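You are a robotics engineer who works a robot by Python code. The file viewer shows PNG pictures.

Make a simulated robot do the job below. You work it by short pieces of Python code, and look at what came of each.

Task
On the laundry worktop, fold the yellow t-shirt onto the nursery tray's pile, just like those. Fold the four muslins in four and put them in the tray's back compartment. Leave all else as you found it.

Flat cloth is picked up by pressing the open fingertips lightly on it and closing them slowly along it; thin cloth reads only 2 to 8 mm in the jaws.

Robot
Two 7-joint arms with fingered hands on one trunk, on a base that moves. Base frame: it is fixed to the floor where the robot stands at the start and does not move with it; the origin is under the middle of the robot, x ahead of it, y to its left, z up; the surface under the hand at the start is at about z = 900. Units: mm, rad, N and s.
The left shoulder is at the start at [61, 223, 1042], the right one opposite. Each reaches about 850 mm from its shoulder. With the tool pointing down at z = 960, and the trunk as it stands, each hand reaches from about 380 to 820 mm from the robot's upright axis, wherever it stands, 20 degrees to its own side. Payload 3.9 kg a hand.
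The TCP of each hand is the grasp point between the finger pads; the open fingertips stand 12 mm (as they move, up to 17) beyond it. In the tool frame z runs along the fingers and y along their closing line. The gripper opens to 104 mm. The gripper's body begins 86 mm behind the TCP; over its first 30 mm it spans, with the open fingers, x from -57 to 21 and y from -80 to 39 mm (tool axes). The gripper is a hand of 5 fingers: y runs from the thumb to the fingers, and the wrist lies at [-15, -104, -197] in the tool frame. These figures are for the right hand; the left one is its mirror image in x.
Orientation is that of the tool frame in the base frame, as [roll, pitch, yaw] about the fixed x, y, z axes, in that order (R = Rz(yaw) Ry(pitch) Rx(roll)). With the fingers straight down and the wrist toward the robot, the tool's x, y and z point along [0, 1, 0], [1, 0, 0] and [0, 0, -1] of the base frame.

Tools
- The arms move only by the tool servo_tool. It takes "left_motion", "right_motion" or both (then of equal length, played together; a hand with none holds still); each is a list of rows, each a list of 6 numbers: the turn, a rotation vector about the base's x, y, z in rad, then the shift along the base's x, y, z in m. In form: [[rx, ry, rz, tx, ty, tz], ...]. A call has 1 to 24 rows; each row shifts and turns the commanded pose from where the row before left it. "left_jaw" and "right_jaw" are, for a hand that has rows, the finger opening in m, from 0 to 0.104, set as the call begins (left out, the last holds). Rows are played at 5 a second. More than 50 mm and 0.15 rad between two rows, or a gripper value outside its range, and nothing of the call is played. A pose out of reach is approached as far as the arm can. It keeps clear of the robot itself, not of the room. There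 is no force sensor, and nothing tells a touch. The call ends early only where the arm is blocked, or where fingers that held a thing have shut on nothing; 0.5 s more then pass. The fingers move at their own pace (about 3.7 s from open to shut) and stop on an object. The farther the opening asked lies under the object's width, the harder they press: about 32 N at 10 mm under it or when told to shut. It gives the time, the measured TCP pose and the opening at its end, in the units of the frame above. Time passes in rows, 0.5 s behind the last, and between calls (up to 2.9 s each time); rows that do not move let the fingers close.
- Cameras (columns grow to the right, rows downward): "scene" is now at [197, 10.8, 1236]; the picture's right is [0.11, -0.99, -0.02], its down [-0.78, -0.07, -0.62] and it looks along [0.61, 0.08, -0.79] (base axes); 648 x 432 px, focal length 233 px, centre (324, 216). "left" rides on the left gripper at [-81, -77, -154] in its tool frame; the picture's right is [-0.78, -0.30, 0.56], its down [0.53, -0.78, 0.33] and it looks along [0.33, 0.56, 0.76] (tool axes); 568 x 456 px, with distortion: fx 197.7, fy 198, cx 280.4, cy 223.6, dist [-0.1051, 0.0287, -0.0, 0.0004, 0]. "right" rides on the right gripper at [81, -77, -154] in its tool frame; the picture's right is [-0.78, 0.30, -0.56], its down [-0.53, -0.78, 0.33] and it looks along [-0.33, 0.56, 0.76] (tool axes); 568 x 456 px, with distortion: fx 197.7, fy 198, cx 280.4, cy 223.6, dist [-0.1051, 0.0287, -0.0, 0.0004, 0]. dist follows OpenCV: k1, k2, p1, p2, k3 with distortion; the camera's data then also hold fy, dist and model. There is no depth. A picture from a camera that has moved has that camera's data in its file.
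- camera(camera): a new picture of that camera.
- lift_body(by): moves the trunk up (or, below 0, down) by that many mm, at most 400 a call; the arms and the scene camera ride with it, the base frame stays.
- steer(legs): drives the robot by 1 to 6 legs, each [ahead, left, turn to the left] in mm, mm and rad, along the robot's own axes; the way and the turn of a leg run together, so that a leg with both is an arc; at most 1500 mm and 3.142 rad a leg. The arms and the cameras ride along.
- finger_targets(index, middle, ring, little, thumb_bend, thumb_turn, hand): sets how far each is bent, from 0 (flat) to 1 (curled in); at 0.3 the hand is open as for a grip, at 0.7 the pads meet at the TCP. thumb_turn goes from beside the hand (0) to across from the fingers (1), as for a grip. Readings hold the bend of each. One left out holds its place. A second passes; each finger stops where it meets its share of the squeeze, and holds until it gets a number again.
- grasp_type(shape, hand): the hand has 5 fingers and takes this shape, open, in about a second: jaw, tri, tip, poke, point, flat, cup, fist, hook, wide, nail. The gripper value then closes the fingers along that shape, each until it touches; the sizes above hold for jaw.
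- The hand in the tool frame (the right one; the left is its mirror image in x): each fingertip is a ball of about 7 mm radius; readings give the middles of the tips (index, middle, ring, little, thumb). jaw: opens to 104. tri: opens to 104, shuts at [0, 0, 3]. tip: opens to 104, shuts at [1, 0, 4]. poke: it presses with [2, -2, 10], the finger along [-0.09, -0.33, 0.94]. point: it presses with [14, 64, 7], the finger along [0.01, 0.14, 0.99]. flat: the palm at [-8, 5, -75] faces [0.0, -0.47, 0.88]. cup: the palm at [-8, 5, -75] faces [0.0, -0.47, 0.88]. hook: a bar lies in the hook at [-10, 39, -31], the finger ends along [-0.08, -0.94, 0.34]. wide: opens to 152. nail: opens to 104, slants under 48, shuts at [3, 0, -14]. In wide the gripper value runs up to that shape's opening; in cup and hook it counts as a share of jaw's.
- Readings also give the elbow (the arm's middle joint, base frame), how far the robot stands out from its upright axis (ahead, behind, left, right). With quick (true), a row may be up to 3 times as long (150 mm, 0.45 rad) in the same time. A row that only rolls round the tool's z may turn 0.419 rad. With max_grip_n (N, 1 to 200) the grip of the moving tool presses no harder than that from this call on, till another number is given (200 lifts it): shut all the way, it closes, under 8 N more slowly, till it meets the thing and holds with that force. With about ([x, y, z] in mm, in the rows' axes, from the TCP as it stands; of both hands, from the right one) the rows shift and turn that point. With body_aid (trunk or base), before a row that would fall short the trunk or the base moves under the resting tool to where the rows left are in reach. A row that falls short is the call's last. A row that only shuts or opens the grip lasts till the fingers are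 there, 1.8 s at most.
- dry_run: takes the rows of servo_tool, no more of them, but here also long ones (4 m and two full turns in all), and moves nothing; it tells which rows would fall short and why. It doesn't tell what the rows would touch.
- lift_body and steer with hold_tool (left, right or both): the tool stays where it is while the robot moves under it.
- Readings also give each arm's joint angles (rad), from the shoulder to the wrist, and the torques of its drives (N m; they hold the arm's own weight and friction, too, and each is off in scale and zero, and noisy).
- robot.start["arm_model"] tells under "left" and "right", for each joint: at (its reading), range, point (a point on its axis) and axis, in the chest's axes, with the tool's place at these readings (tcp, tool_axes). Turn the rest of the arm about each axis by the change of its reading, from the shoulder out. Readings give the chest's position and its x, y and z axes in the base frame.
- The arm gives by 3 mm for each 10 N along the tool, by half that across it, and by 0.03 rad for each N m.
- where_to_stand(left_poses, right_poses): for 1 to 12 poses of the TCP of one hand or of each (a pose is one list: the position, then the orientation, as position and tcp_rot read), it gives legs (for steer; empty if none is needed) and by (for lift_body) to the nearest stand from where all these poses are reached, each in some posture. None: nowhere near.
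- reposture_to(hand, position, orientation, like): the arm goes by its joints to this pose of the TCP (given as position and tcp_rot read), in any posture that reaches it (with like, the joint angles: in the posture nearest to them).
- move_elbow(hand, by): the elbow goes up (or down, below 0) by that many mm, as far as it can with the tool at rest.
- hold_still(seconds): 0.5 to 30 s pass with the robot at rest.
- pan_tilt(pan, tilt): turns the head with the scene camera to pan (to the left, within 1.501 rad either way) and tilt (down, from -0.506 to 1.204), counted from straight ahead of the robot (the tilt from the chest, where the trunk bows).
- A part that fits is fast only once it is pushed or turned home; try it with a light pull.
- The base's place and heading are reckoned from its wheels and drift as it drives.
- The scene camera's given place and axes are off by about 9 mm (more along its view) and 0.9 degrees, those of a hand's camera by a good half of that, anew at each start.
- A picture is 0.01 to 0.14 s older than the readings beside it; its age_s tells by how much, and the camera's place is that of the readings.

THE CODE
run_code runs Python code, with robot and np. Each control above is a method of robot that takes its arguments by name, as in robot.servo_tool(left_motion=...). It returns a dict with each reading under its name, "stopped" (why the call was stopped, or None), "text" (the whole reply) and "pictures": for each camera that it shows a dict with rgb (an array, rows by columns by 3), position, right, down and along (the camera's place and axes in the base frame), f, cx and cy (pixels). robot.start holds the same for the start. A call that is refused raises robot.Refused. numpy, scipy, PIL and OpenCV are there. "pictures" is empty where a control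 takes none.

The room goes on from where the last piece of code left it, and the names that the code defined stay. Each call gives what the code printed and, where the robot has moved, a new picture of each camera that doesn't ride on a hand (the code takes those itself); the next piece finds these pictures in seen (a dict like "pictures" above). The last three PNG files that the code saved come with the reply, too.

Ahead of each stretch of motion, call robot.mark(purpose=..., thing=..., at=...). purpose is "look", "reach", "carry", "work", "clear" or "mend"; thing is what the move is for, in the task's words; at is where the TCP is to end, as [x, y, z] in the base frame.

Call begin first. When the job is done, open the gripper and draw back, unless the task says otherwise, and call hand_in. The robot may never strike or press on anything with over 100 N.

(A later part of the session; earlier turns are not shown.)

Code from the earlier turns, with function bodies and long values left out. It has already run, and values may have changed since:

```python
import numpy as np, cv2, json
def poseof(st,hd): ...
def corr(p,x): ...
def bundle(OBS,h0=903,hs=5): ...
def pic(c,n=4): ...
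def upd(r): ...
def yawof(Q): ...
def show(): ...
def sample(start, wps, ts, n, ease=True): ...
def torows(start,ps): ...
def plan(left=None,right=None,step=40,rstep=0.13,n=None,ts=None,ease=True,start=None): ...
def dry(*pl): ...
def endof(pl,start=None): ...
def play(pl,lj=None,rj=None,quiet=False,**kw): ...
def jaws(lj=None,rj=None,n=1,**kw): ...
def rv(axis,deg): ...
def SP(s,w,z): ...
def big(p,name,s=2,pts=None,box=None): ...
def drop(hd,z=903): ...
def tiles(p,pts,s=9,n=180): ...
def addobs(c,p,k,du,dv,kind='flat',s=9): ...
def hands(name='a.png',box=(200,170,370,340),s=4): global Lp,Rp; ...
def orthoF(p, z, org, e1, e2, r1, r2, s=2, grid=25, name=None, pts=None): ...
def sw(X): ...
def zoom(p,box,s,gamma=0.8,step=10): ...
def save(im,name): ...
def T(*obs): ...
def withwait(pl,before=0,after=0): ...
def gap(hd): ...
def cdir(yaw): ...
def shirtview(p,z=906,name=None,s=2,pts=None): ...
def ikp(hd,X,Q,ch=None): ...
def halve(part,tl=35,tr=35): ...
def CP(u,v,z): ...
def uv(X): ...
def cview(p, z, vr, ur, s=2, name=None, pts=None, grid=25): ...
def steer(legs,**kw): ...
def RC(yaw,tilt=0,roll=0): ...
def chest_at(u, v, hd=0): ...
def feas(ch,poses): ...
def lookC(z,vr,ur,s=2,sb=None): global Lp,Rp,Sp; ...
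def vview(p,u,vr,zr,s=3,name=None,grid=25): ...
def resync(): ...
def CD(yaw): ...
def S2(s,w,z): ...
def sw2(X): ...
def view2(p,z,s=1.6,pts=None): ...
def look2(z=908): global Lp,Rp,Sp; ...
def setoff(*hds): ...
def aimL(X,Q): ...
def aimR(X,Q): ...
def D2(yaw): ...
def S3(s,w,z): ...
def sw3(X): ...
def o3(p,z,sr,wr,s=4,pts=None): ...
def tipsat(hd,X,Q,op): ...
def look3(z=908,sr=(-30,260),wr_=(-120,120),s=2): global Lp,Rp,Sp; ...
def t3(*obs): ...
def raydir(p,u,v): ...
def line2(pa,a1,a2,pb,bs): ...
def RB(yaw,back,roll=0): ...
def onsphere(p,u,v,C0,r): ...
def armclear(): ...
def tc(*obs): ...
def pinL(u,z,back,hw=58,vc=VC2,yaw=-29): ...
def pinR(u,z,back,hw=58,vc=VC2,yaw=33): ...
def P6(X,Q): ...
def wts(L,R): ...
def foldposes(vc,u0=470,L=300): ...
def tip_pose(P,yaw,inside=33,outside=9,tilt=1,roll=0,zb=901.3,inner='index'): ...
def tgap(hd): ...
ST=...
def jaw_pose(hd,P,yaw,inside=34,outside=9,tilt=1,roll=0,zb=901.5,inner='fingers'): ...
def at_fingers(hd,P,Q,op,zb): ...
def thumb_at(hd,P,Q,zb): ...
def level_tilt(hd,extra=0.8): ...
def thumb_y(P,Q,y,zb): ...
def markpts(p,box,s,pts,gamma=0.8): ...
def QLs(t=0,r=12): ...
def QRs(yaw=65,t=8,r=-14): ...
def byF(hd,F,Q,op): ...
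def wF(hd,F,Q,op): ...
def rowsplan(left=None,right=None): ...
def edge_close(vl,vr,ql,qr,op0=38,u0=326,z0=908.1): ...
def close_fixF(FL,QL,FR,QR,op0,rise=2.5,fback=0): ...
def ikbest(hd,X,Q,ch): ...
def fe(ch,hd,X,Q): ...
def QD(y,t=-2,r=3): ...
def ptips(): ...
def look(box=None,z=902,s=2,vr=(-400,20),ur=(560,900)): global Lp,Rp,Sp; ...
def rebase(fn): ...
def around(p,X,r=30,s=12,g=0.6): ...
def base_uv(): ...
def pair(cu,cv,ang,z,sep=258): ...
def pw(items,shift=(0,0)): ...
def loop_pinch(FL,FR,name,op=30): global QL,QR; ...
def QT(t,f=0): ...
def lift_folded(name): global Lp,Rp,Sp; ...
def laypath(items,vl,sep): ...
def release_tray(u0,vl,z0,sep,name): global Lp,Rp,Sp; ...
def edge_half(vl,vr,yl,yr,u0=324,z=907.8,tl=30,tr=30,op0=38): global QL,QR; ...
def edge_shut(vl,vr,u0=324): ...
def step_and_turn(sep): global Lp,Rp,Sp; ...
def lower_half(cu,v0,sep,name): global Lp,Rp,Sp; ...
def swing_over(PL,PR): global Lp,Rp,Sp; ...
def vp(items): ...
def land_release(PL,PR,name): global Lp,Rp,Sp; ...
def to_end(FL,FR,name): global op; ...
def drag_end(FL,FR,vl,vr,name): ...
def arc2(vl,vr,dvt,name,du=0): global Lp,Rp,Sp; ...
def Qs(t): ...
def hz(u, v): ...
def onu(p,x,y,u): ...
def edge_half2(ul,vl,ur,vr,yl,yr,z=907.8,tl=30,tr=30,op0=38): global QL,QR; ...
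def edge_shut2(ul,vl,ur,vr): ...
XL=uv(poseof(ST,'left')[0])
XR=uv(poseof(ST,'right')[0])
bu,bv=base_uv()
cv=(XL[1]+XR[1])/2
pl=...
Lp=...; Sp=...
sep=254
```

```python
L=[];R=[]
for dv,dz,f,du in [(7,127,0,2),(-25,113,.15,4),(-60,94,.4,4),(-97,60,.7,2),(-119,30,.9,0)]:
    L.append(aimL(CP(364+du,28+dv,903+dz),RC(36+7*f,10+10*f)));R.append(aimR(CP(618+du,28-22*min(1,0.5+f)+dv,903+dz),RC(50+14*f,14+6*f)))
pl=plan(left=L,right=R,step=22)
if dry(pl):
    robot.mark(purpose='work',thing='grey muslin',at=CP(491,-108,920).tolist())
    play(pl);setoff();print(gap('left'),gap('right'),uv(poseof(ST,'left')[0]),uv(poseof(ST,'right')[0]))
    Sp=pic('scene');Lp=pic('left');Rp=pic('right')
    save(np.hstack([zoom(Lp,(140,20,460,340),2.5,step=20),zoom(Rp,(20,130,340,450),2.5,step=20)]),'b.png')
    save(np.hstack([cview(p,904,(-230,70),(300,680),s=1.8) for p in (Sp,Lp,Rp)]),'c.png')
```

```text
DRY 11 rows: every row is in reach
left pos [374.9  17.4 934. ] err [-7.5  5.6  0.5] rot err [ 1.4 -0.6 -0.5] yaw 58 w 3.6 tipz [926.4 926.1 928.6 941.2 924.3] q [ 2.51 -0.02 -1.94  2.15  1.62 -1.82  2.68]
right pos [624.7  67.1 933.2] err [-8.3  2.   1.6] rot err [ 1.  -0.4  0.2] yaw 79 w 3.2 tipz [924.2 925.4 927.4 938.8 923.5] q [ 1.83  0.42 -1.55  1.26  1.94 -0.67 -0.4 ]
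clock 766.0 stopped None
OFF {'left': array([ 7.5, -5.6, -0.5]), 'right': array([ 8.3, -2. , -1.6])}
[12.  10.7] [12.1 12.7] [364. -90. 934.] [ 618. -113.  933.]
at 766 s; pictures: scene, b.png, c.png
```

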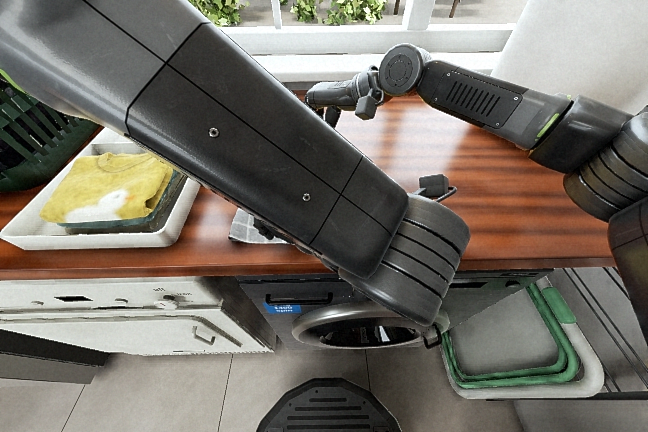

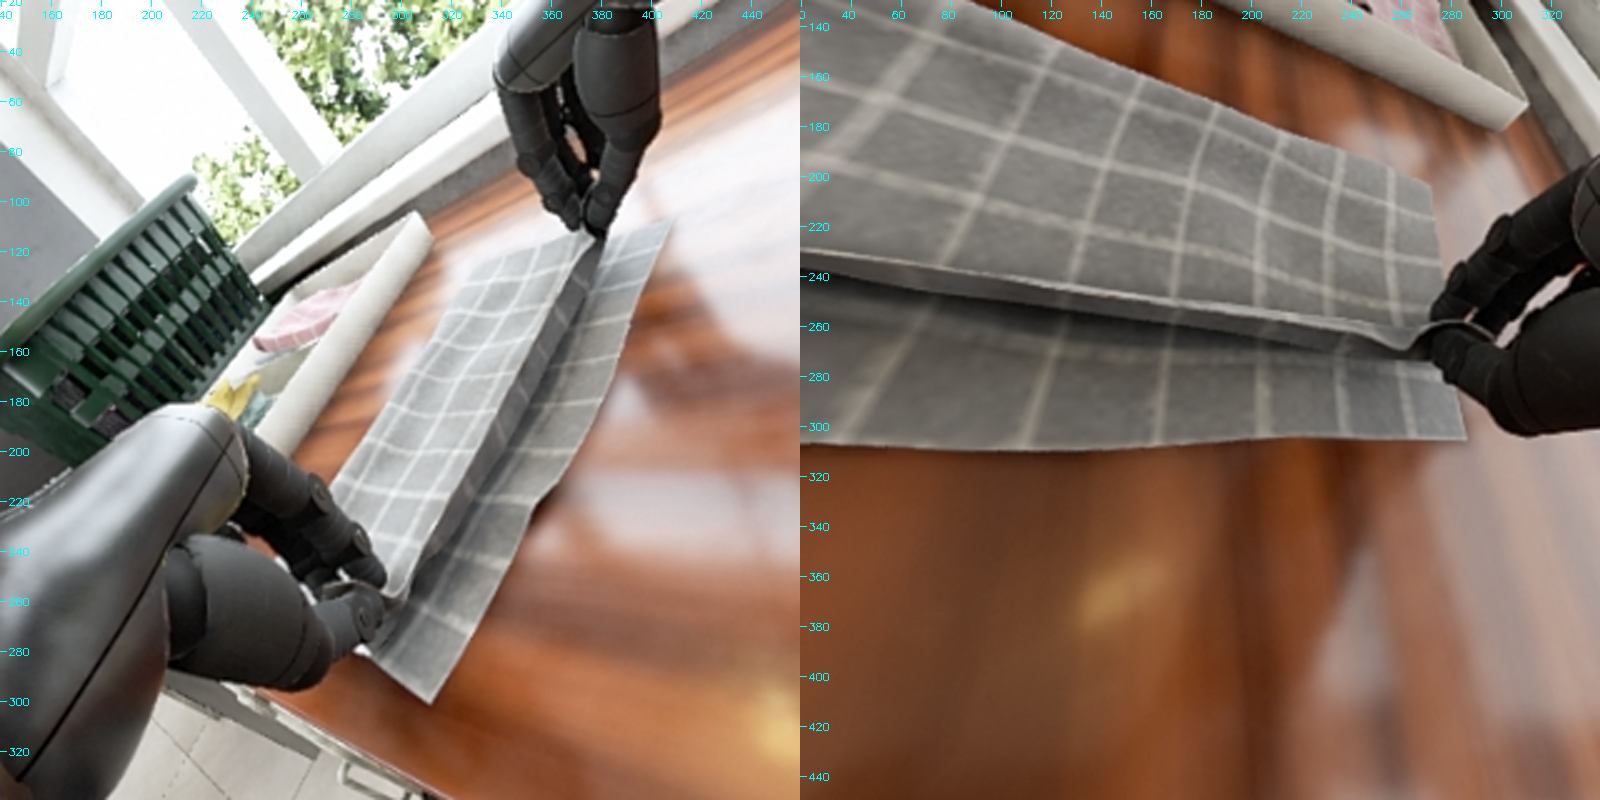

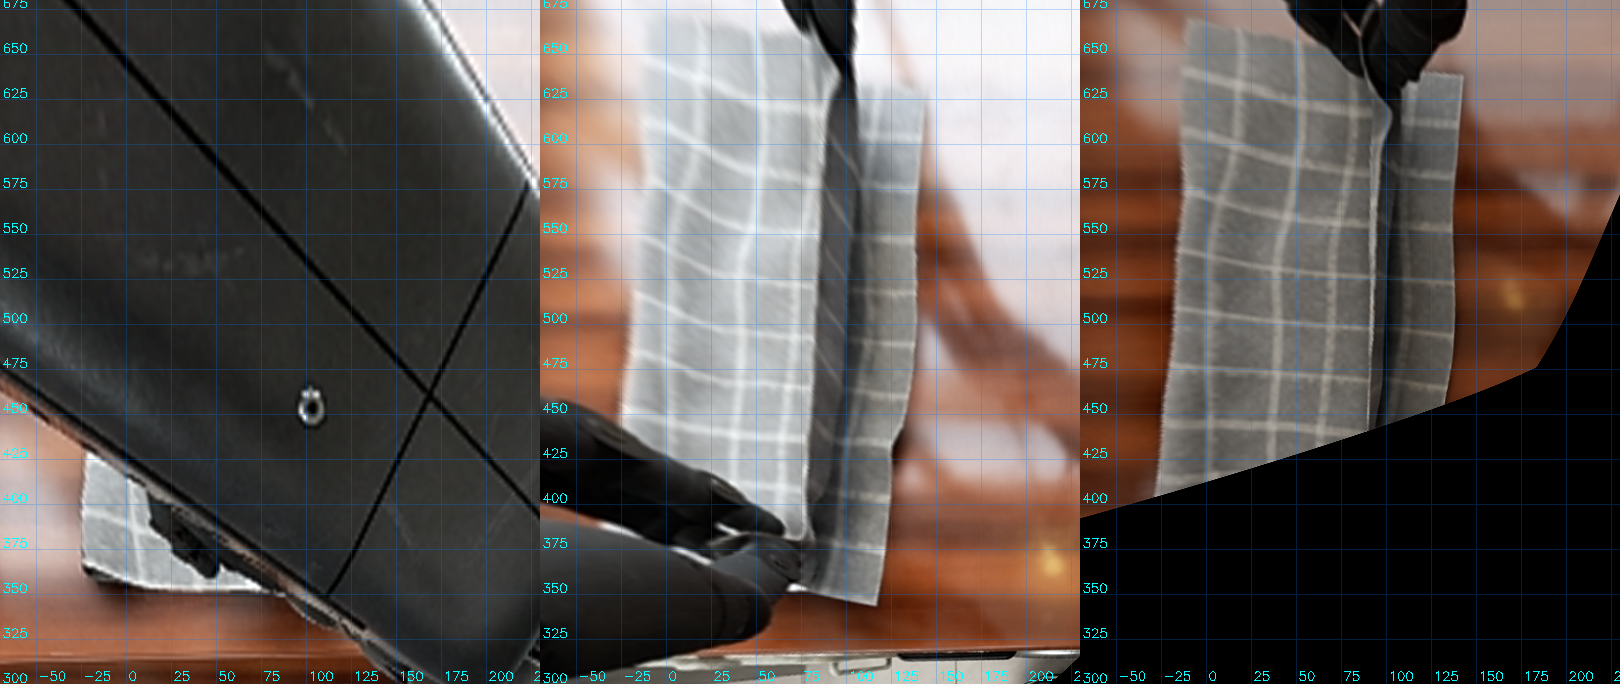

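```python
land_release((364,-98),(617,-122),'grey muslin')
```

```text
DRY 8 rows: every row is in reach
left pos [3.7920e+02 7.0000e-01 1.0001e+03] err [-7.4  4.6  0.6] rot err [ 1.3 -0.4 -0.8] yaw 59 w 34.4 tipz [ 996.9  999.4 1001.  1014.4  981.2] q [ 2.62 -0.   -1.84  2.04  1.71 -1.88  2.52]
right pos [ 628.4   50.5 1000.3] err [-8.5  1.9  1.9] rot err [ 1.1 -0.5  0.1] yaw 81 w 30.8 tipz [ 997.9  998.  1001.6 1014.1  981.8] q [ 1.92  0.43 -1.47  1.22  2.01 -0.81 -0.44]
clock 769.8 stopped None
at 770 s; pictures: scene, b.png, c.png
```

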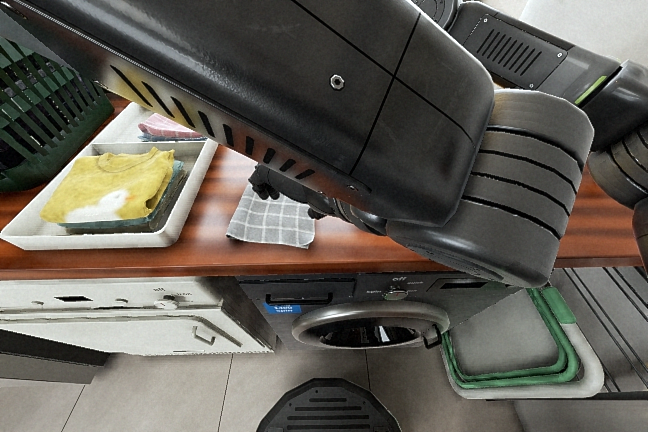

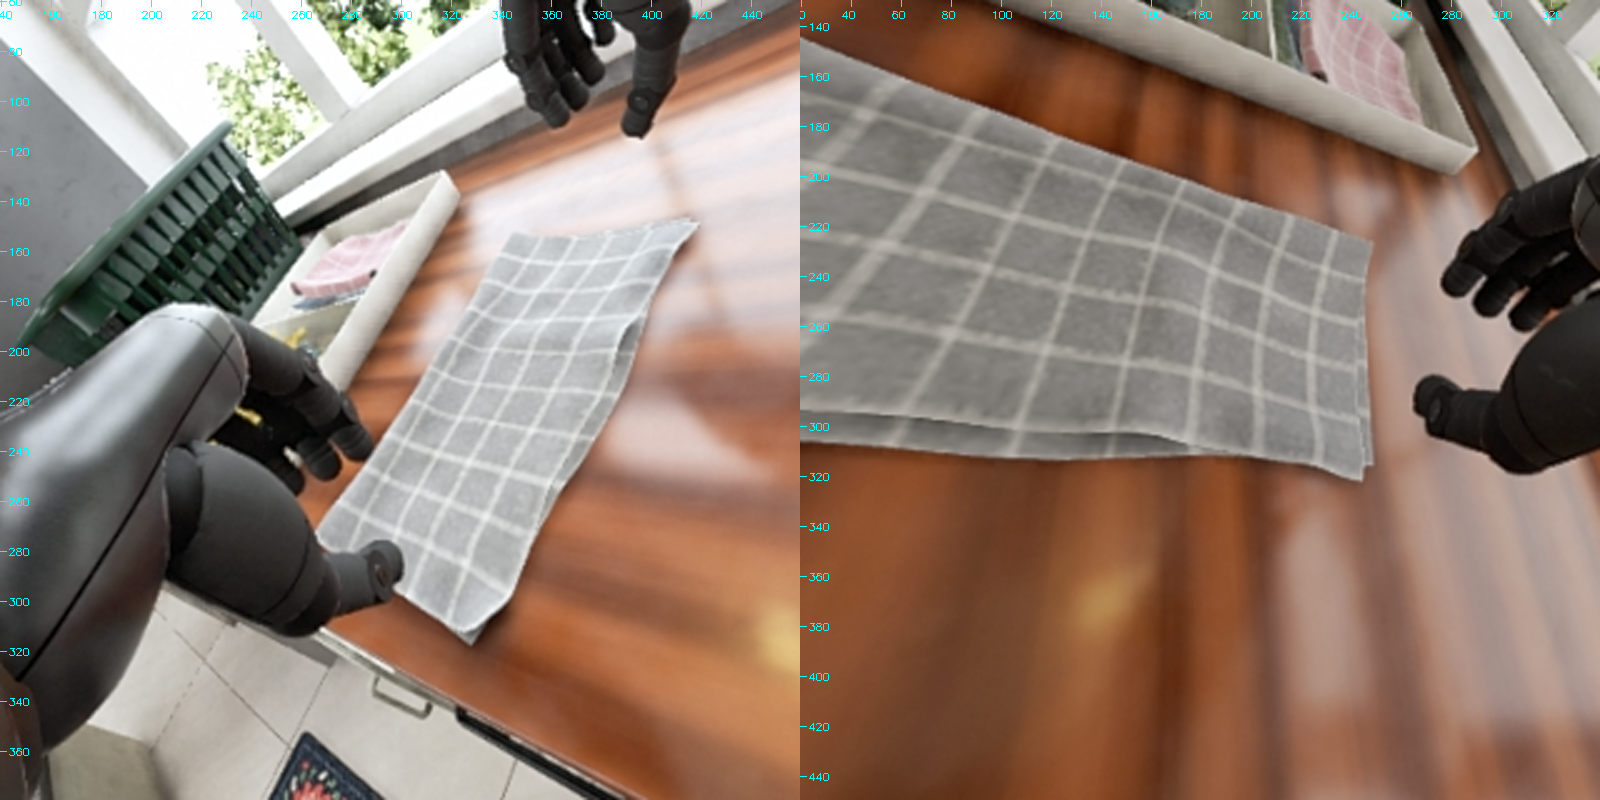

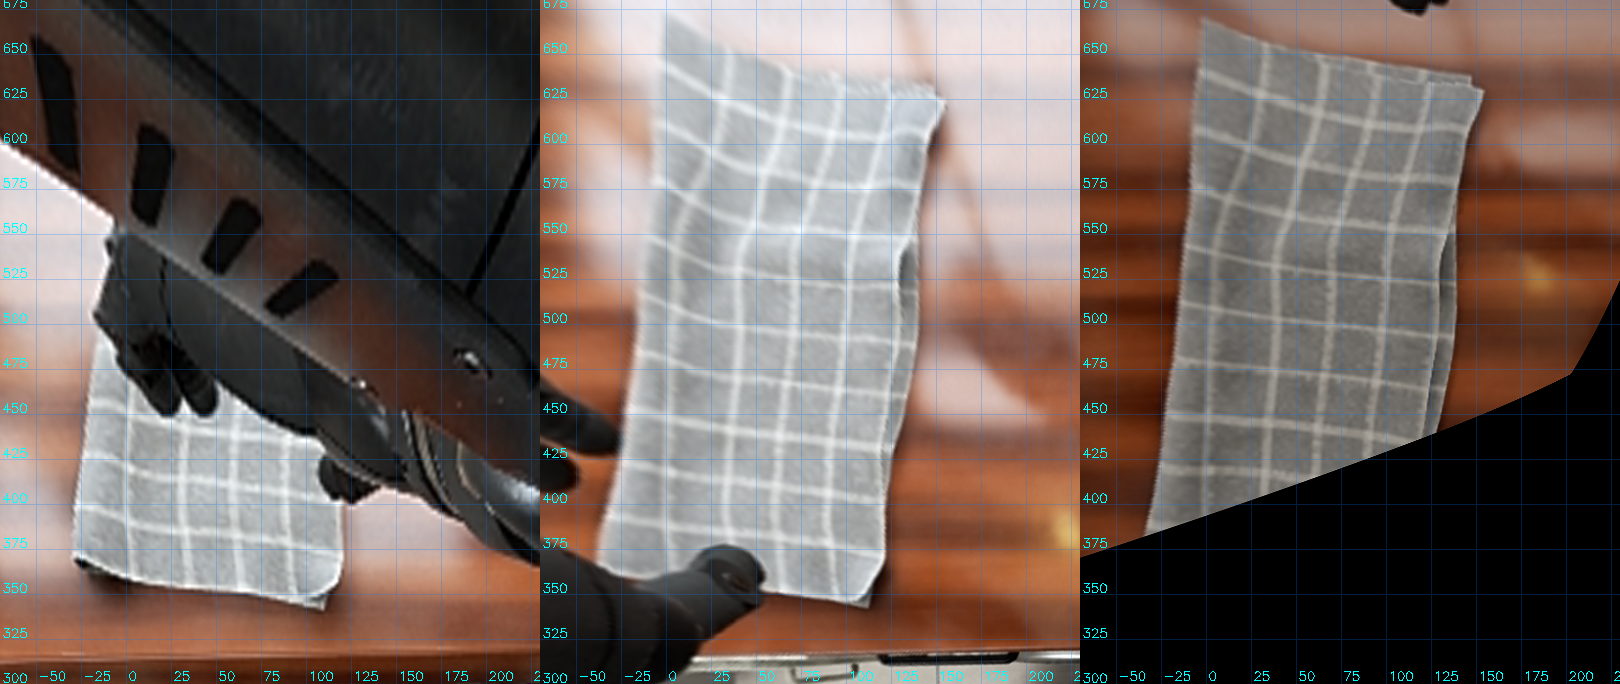

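```python
Lp=pic('left',8);Sp=pic('scene',8)
save(np.hstack([around(Lp,CP(355,-108,905),r=30,s=12,g=0.9),around(Sp,CP(355,-108,905),r=30,s=12,g=0.9)]),'a.png')
```

```text
at 770 s; pictures: a.png
```

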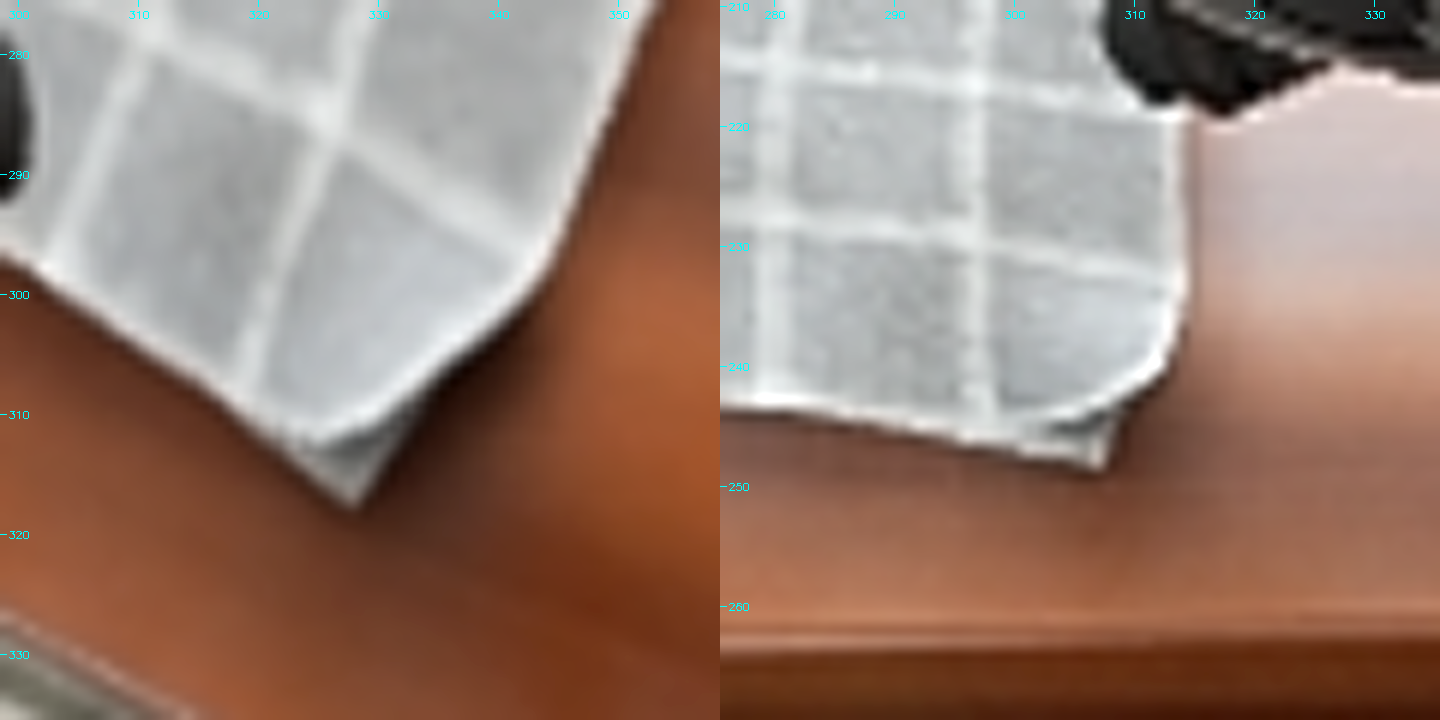

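```python
to_end((381,6),(371,-94),'grey muslin')
```

```text
base [  -6.8   -152.1      0.292] -> [-137.3    -90.3      0.283] None
left pos [249.8  63.  999.7] err [-7.6  8.6  0.2] rot err [ 1.1 -0.3 -0.5] yaw 58 w 34.4 tipz [ 996.4  998.9 1000.6 1013.9  980.8] q [ 2.59  0.   -1.88  2.    1.67 -1.86  2.48]
right pos [ 500.9  113.1 1000.1] err [-7.2  8.5  1.7] rot err [ 1.1 -0.7  0.1] yaw 80 w 30.8 tipz [ 997.7  997.9 1001.5 1014.   981.6] q [ 1.88  0.38 -1.45  1.1   2.04 -0.83 -0.52]
clock 771.8 stopped None
OFF {'left': array([ 7.6, -8.6, -0.2]), 'right': array([ 7.2, -8.5, -1.7])}
[-157.29253522  -47.58611523] [ 257.  -11. 1000.] [ 512.  -34. 1000.]
DRY 15 rows: every row is in reach
left pos [339.9 124.2 947. ] err [-7.  10.   0.1] rot err [-0.6 -0.8 -0.6] yaw -26 w 39.2 tipz [934.8 935.3 939.  950.8 938.3] q [ 2.21  0.67 -1.84  1.84  1.66 -0.94  0.47]
right pos [367.2  -5.  946.4] err [-6.9  8.9  0.9] rot err [ 1.1 -1.   0.3] yaw 59 w 35.6 tipz [934.6 935.4 939.3 950.3 936.8] q [ 2.19  0.67 -1.81  1.89  1.61 -0.96  0.54]
clock 776.1 stopped None
OFF {'left': array([  7. , -10. ,  -0.1]), 'right': array([ 6.9, -8.9, -0.9])}
left [[376.1, 0.3, 941.8], [387.6, 12.1, 942.3], [399.6, 25.2, 946.0], [411.8, 35.5, 957.8], [341.1, 41.2, 945.3]]
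right [[366.4, -87.1, 941.6], [377.3, -99.6, 942.4], [389.7, -112.4, 946.3], [401.9, -121.1, 957.3], [330.6, -127.2, 943.8]]
at 776 s; pictures: scene, b.png, c.png
```

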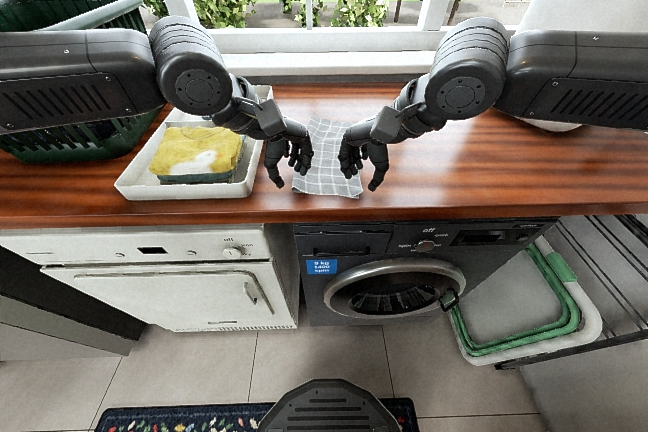

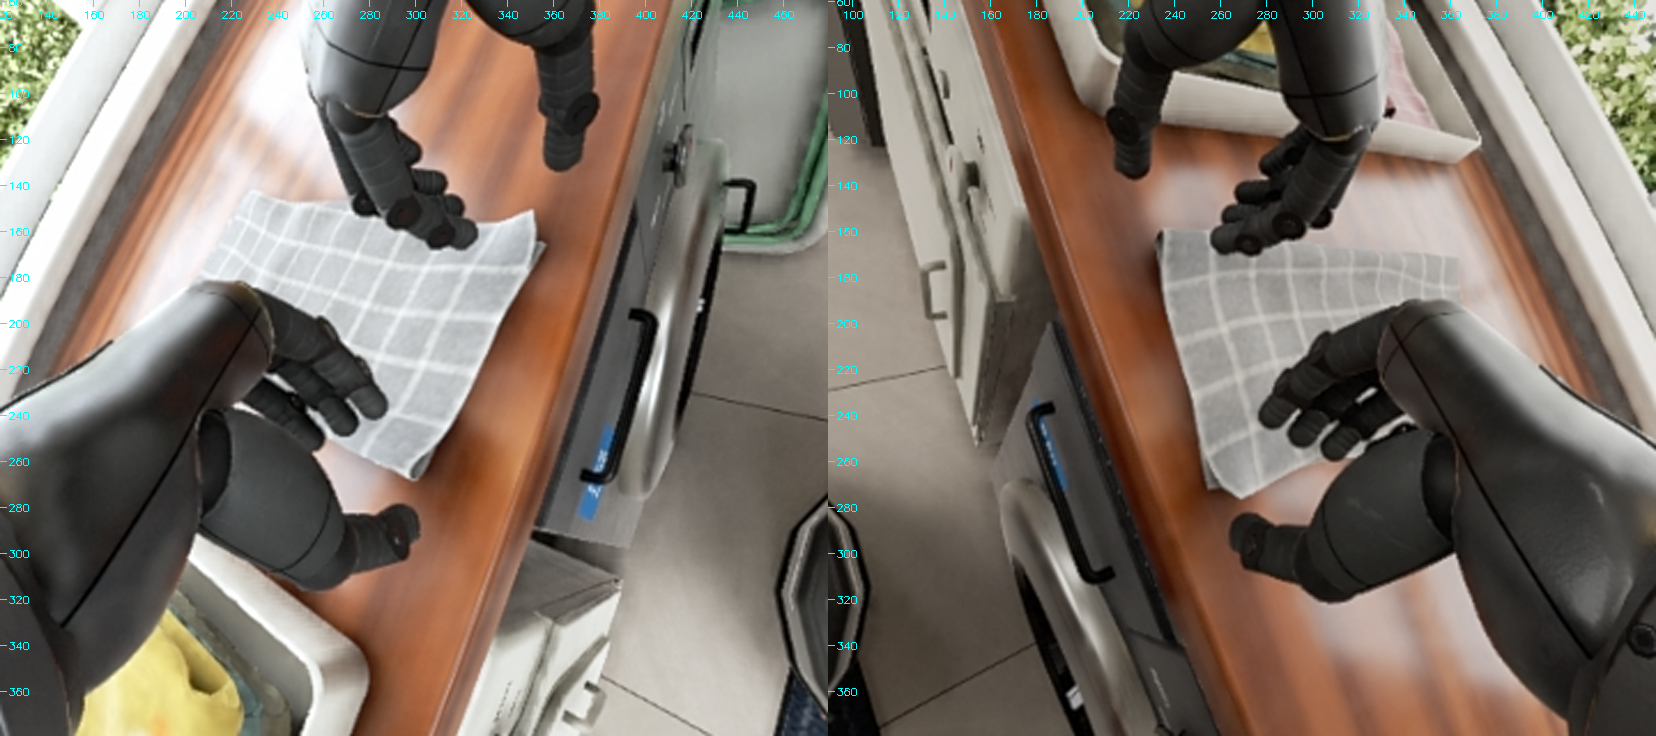

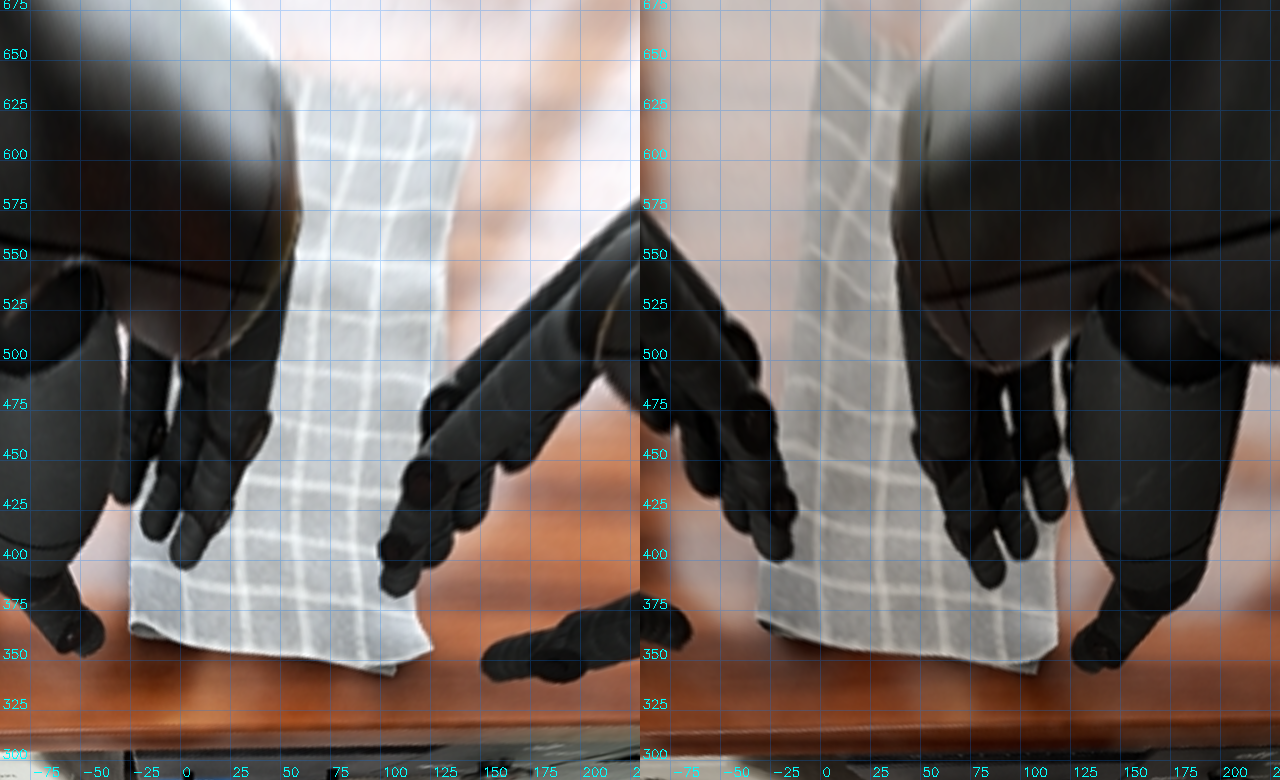

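```python
op=38;c,d=QD(42,-3,0)
FL=(382,4);FR=(370,-88);vl,vr=-5,-99
p1=plan(left=[wF('left',(*FL,920),c,op),wF('left',(*FL,907.6),c,op)],right=[wF('right',(*FR,920),d,op),wF('right',(*FR,907.6),d,op)],n=4,ts=[0.55,1])
p2=plan(left=[wF('left',(322,vl,907.6),c,op)],right=[wF('right',(323,vr,907.6),d,op)],step=12,start=endof(p1))
if dry(p1,p2):
    play(withwait(p1,after=1),quiet=True)
    robot.mark(purpose='work',thing='grey muslin',at=CP(306,(vl+vr)/2,913).tolist())
    play(p2,quiet=True);ptips();look(vr=(-230,90),ur=(270,660),z=903)
```

```text
DRY 11 rows: every row is in reach
left [[315.8, -11.4, 908.7], [326.6, 0.1, 909.1], [339.1, 12.8, 913.7], [351.2, 23.1, 925.6], [280.6, 28.7, 912.6]]
right [[317.1, -93.6, 909.2], [328.3, -104.7, 909.9], [340.6, -117.5, 913.9], [352.8, -126.2, 924.9], [281.6, -132.2, 911.3]]
at 779 s; pictures: scene, b.png, c.png
```

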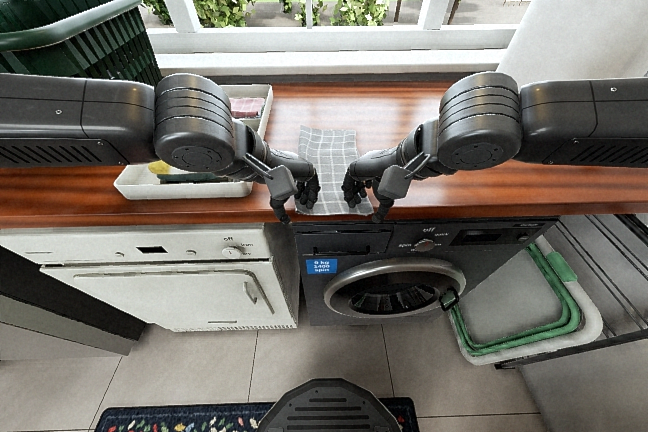

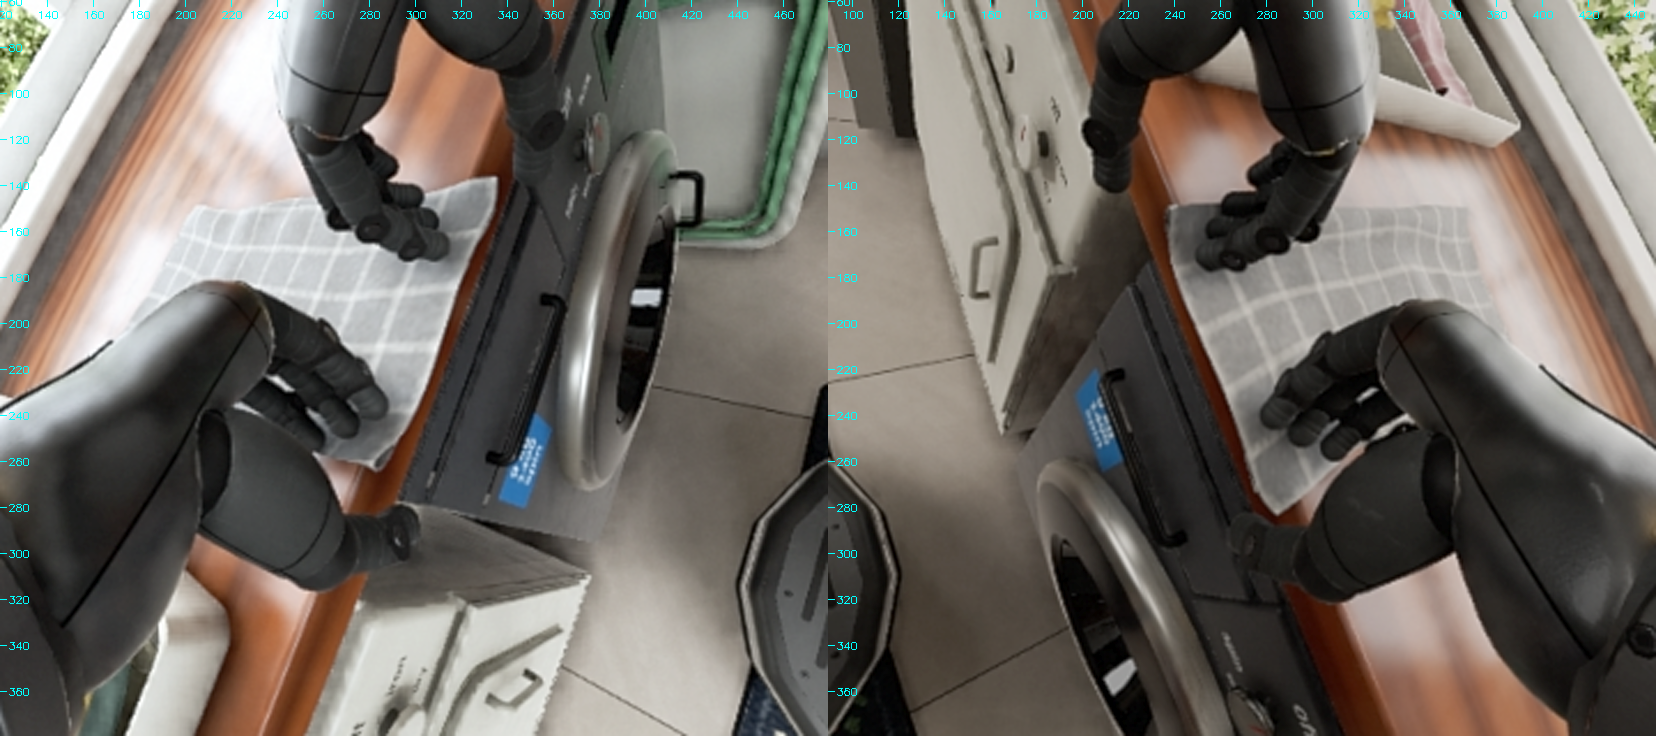

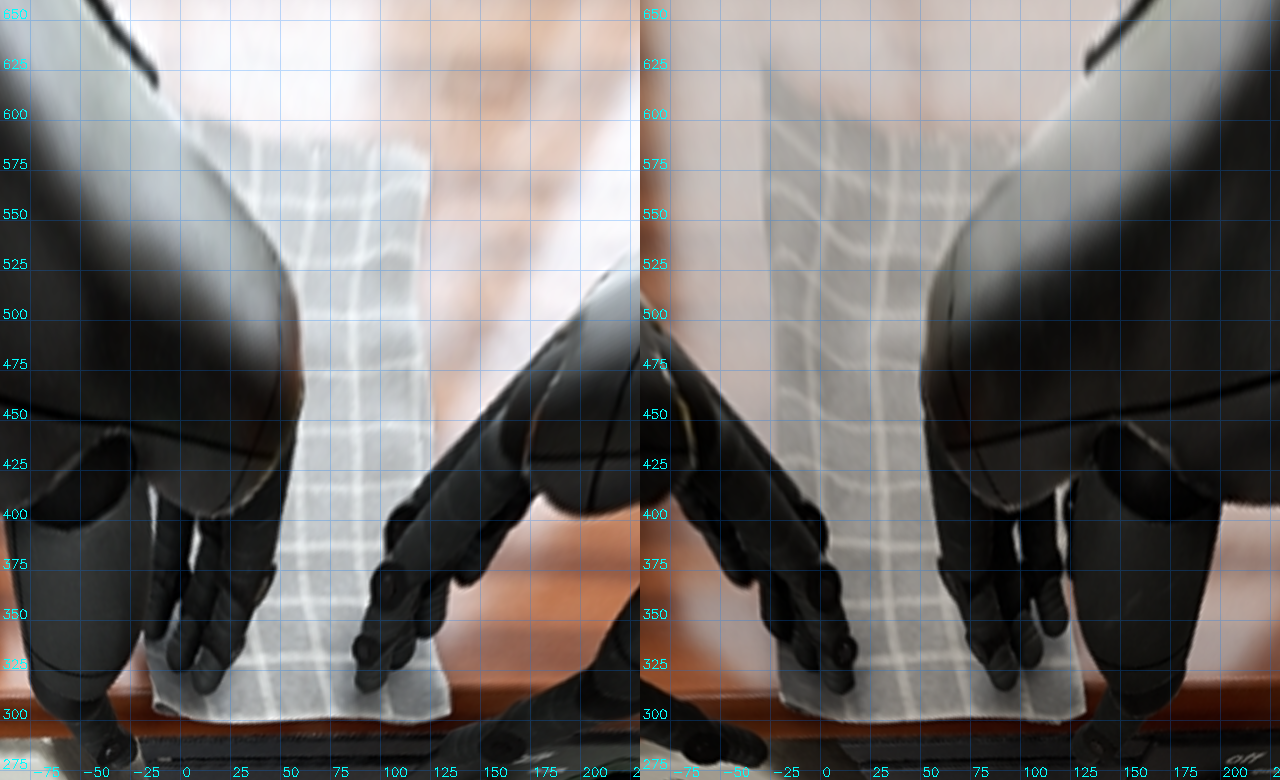

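```python
robot.mark(purpose='reach',thing='grey muslin',at=CP(310,-52,908).tolist())
edge_half2(319,vl,320,vr,-43,43,z=908,tl=28,tr=30)
```

```text
DRY 7 rows: every row is in reach
left [[312.7, -11.2, 909.9], [323.6, 0.2, 908.6], [334.5, 14.3, 913.1], [342.1, 28.7, 924.4], [282.4, 25.7, 884.3]]
right [[312.6, -92.6, 908.5], [324.7, -105.6, 909.9], [335.6, -119.7, 913.6], [343.2, -132.6, 924.7], [284.0, -128.6, 882.5]]
left pos [292.   90.6 904.9] err [-7.3 10.2  0.9] rot err [-0.1 -1.2 -0.6] yaw -27 w 16.8 tipz [902.3 902.3 905.9 917.6 887. ] q [ 1.87  0.96 -1.79  2.37  0.47 -0.68  1.23]
right pos [324.3 -15.8 904.3] err [-7.6  9.1  1.7] rot err [ 0.7 -1.  -0. ] yaw 60 w 14.4 tipz [900.9 902.  901.9 914.4 893.7] q [ 1.81  1.02 -1.75  2.38  0.42 -0.65  1.23]
clock 783.0 stopped None
left [[313.1, -11.7, 909.3], [324.6, 2.2, 909.3], [334.3, 14.3, 912.9], [341.9, 28.1, 924.6], [296.4, 12.9, 894.0]]
right [[309.4, -96.7, 907.9], [323.6, -106.5, 909.0], [332.1, -121.4, 908.9], [338.1, -135.5, 921.4], [301.7, -110.9, 900.7]]
at 783 s; pictures: scene, a.png, b.png
```

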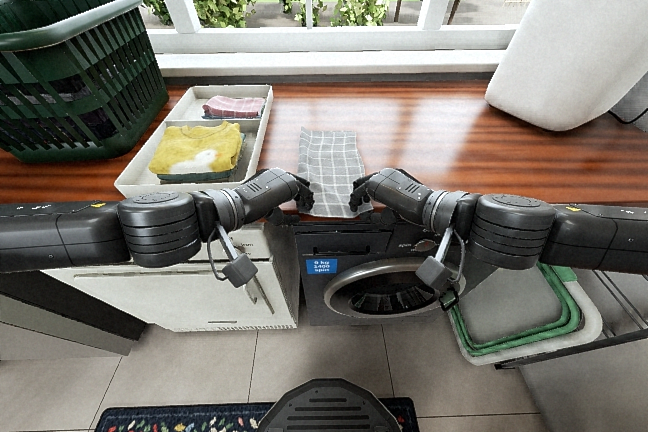

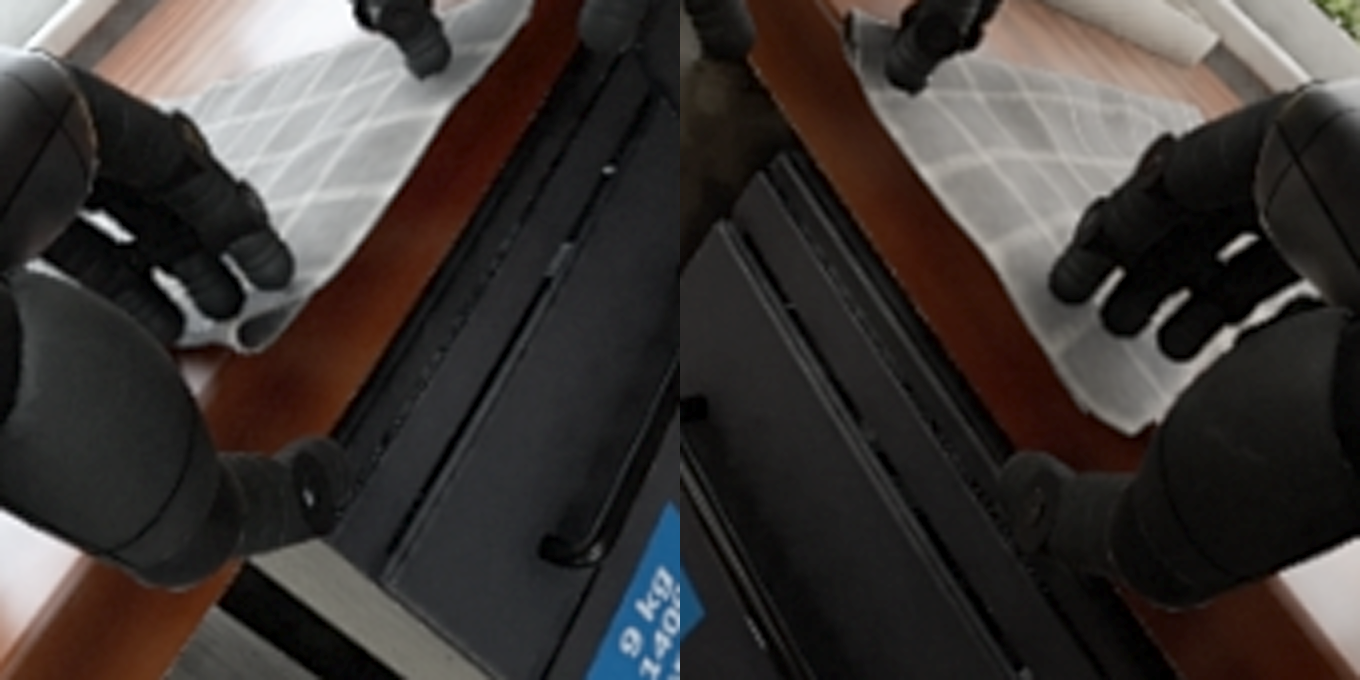

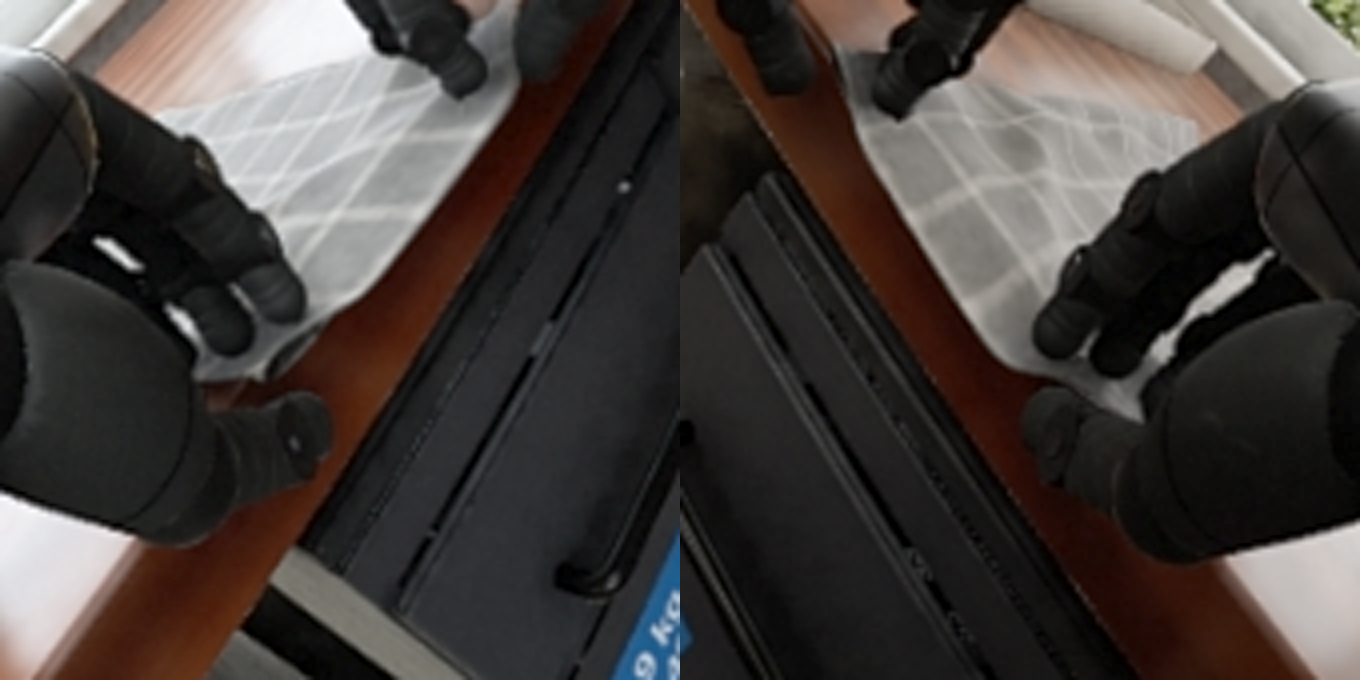

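```python
edge_shut2(319,vl,320,vr)
```

```text
left pos [296.1  86.6 915.1] err [-7.1  9.3  2.9] rot err [-0.1 -1.6 -0.7] yaw -28 w 0.0 tipz [906.7 905.5 908.7 920.8 900.6] q [ 1.89  0.95 -1.78  2.36  0.51 -0.68  1.23]
right pos [325.9 -11.6 912.6] err [-7.5  8.6  1.6] rot err [ 0.7 -1.  -0.1] yaw 60 w 5.6 tipz [906.9 908.2 908.  919.9 902.2] q [ 1.83  1.   -1.74  2.37  0.46 -0.66  1.22]
clock 785.0 stopped None
left [[309.8, -11.4, 913.7], [321.1, 1.9, 912.5], [329.5, 18.2, 915.7], [334.6, 32.5, 927.8], [304.4, 2.0, 907.6]]
right [[312.4, -92.5, 913.9], [324.3, -105.2, 915.2], [331.4, -121.4, 915.0], [337.9, -134.9, 926.9], [306.4, -104.9, 909.2]]
[14.5 12.9] [13.5 14.1]
at 785 s; pictures: scene, c.png
```

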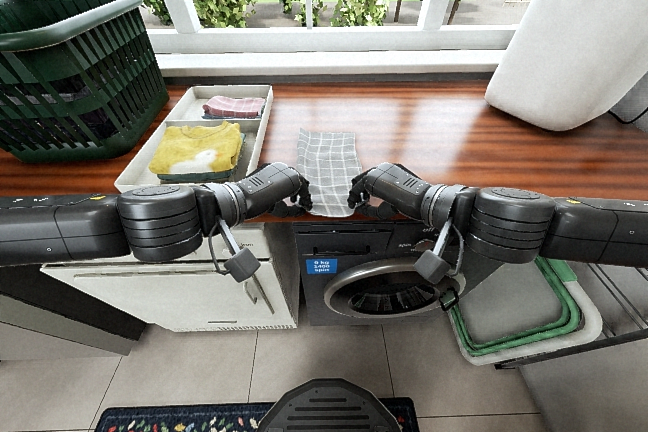

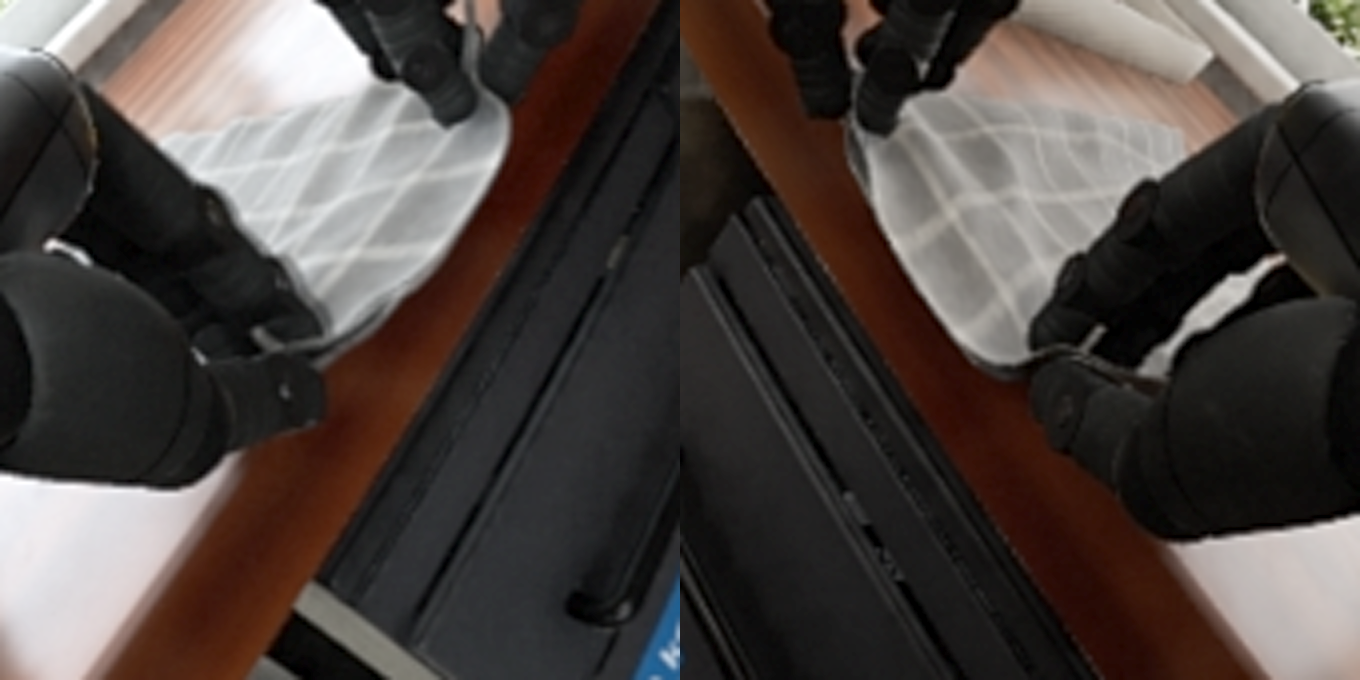

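```python
XL=uv(poseof(ST,'left')[0]);XR=uv(poseof(ST,'right')[0]);print(XL,XR,gap('left'),gap('right'))
setoff()
tvl,tvr=XL[1]+1.5,XR[1]-1.5
arc2(tvl,tvr,2,'grey muslin',du=-5)
```

```text
[309.  -1. 915.] [ 309. -104.  913.] [14.5 12.9] [13.5 14.1]
OFF {'left': array([ 7.1, -9.3, -2.9]), 'right': array([ 7.5, -8.6, -1.6])}
DRY 14 rows: every row is in reach
left pos [514.6 155.3 959.2] err [-7.7  9.4  0.1] rot err [-0.1 -1.3 -0.5] yaw -7 w 0.0 tipz [948.1 944.  945.1 954.2 950. ] q [ 1.99  0.28 -1.71  0.87  1.91 -1.06  0.24]
right pos [544.9  54.2 961.5] err [-7.8  9.3  1.1] rot err [ 0.6 -1.  -0. ] yaw 40 w 4.8 tipz [951.8 948.2 946.9 955.5 954.6] q [ 2.    0.28 -1.7   0.86  1.91 -1.08  0.23]
clock 788.7 stopped None
OFF {'left': array([ 7.7, -9.4, -0.1]), 'right': array([ 7.8, -9.3, -1.1])}
[13.5 13.1] [13.1 14.9]
at 789 s; pictures: scene, b.png, c.png
```

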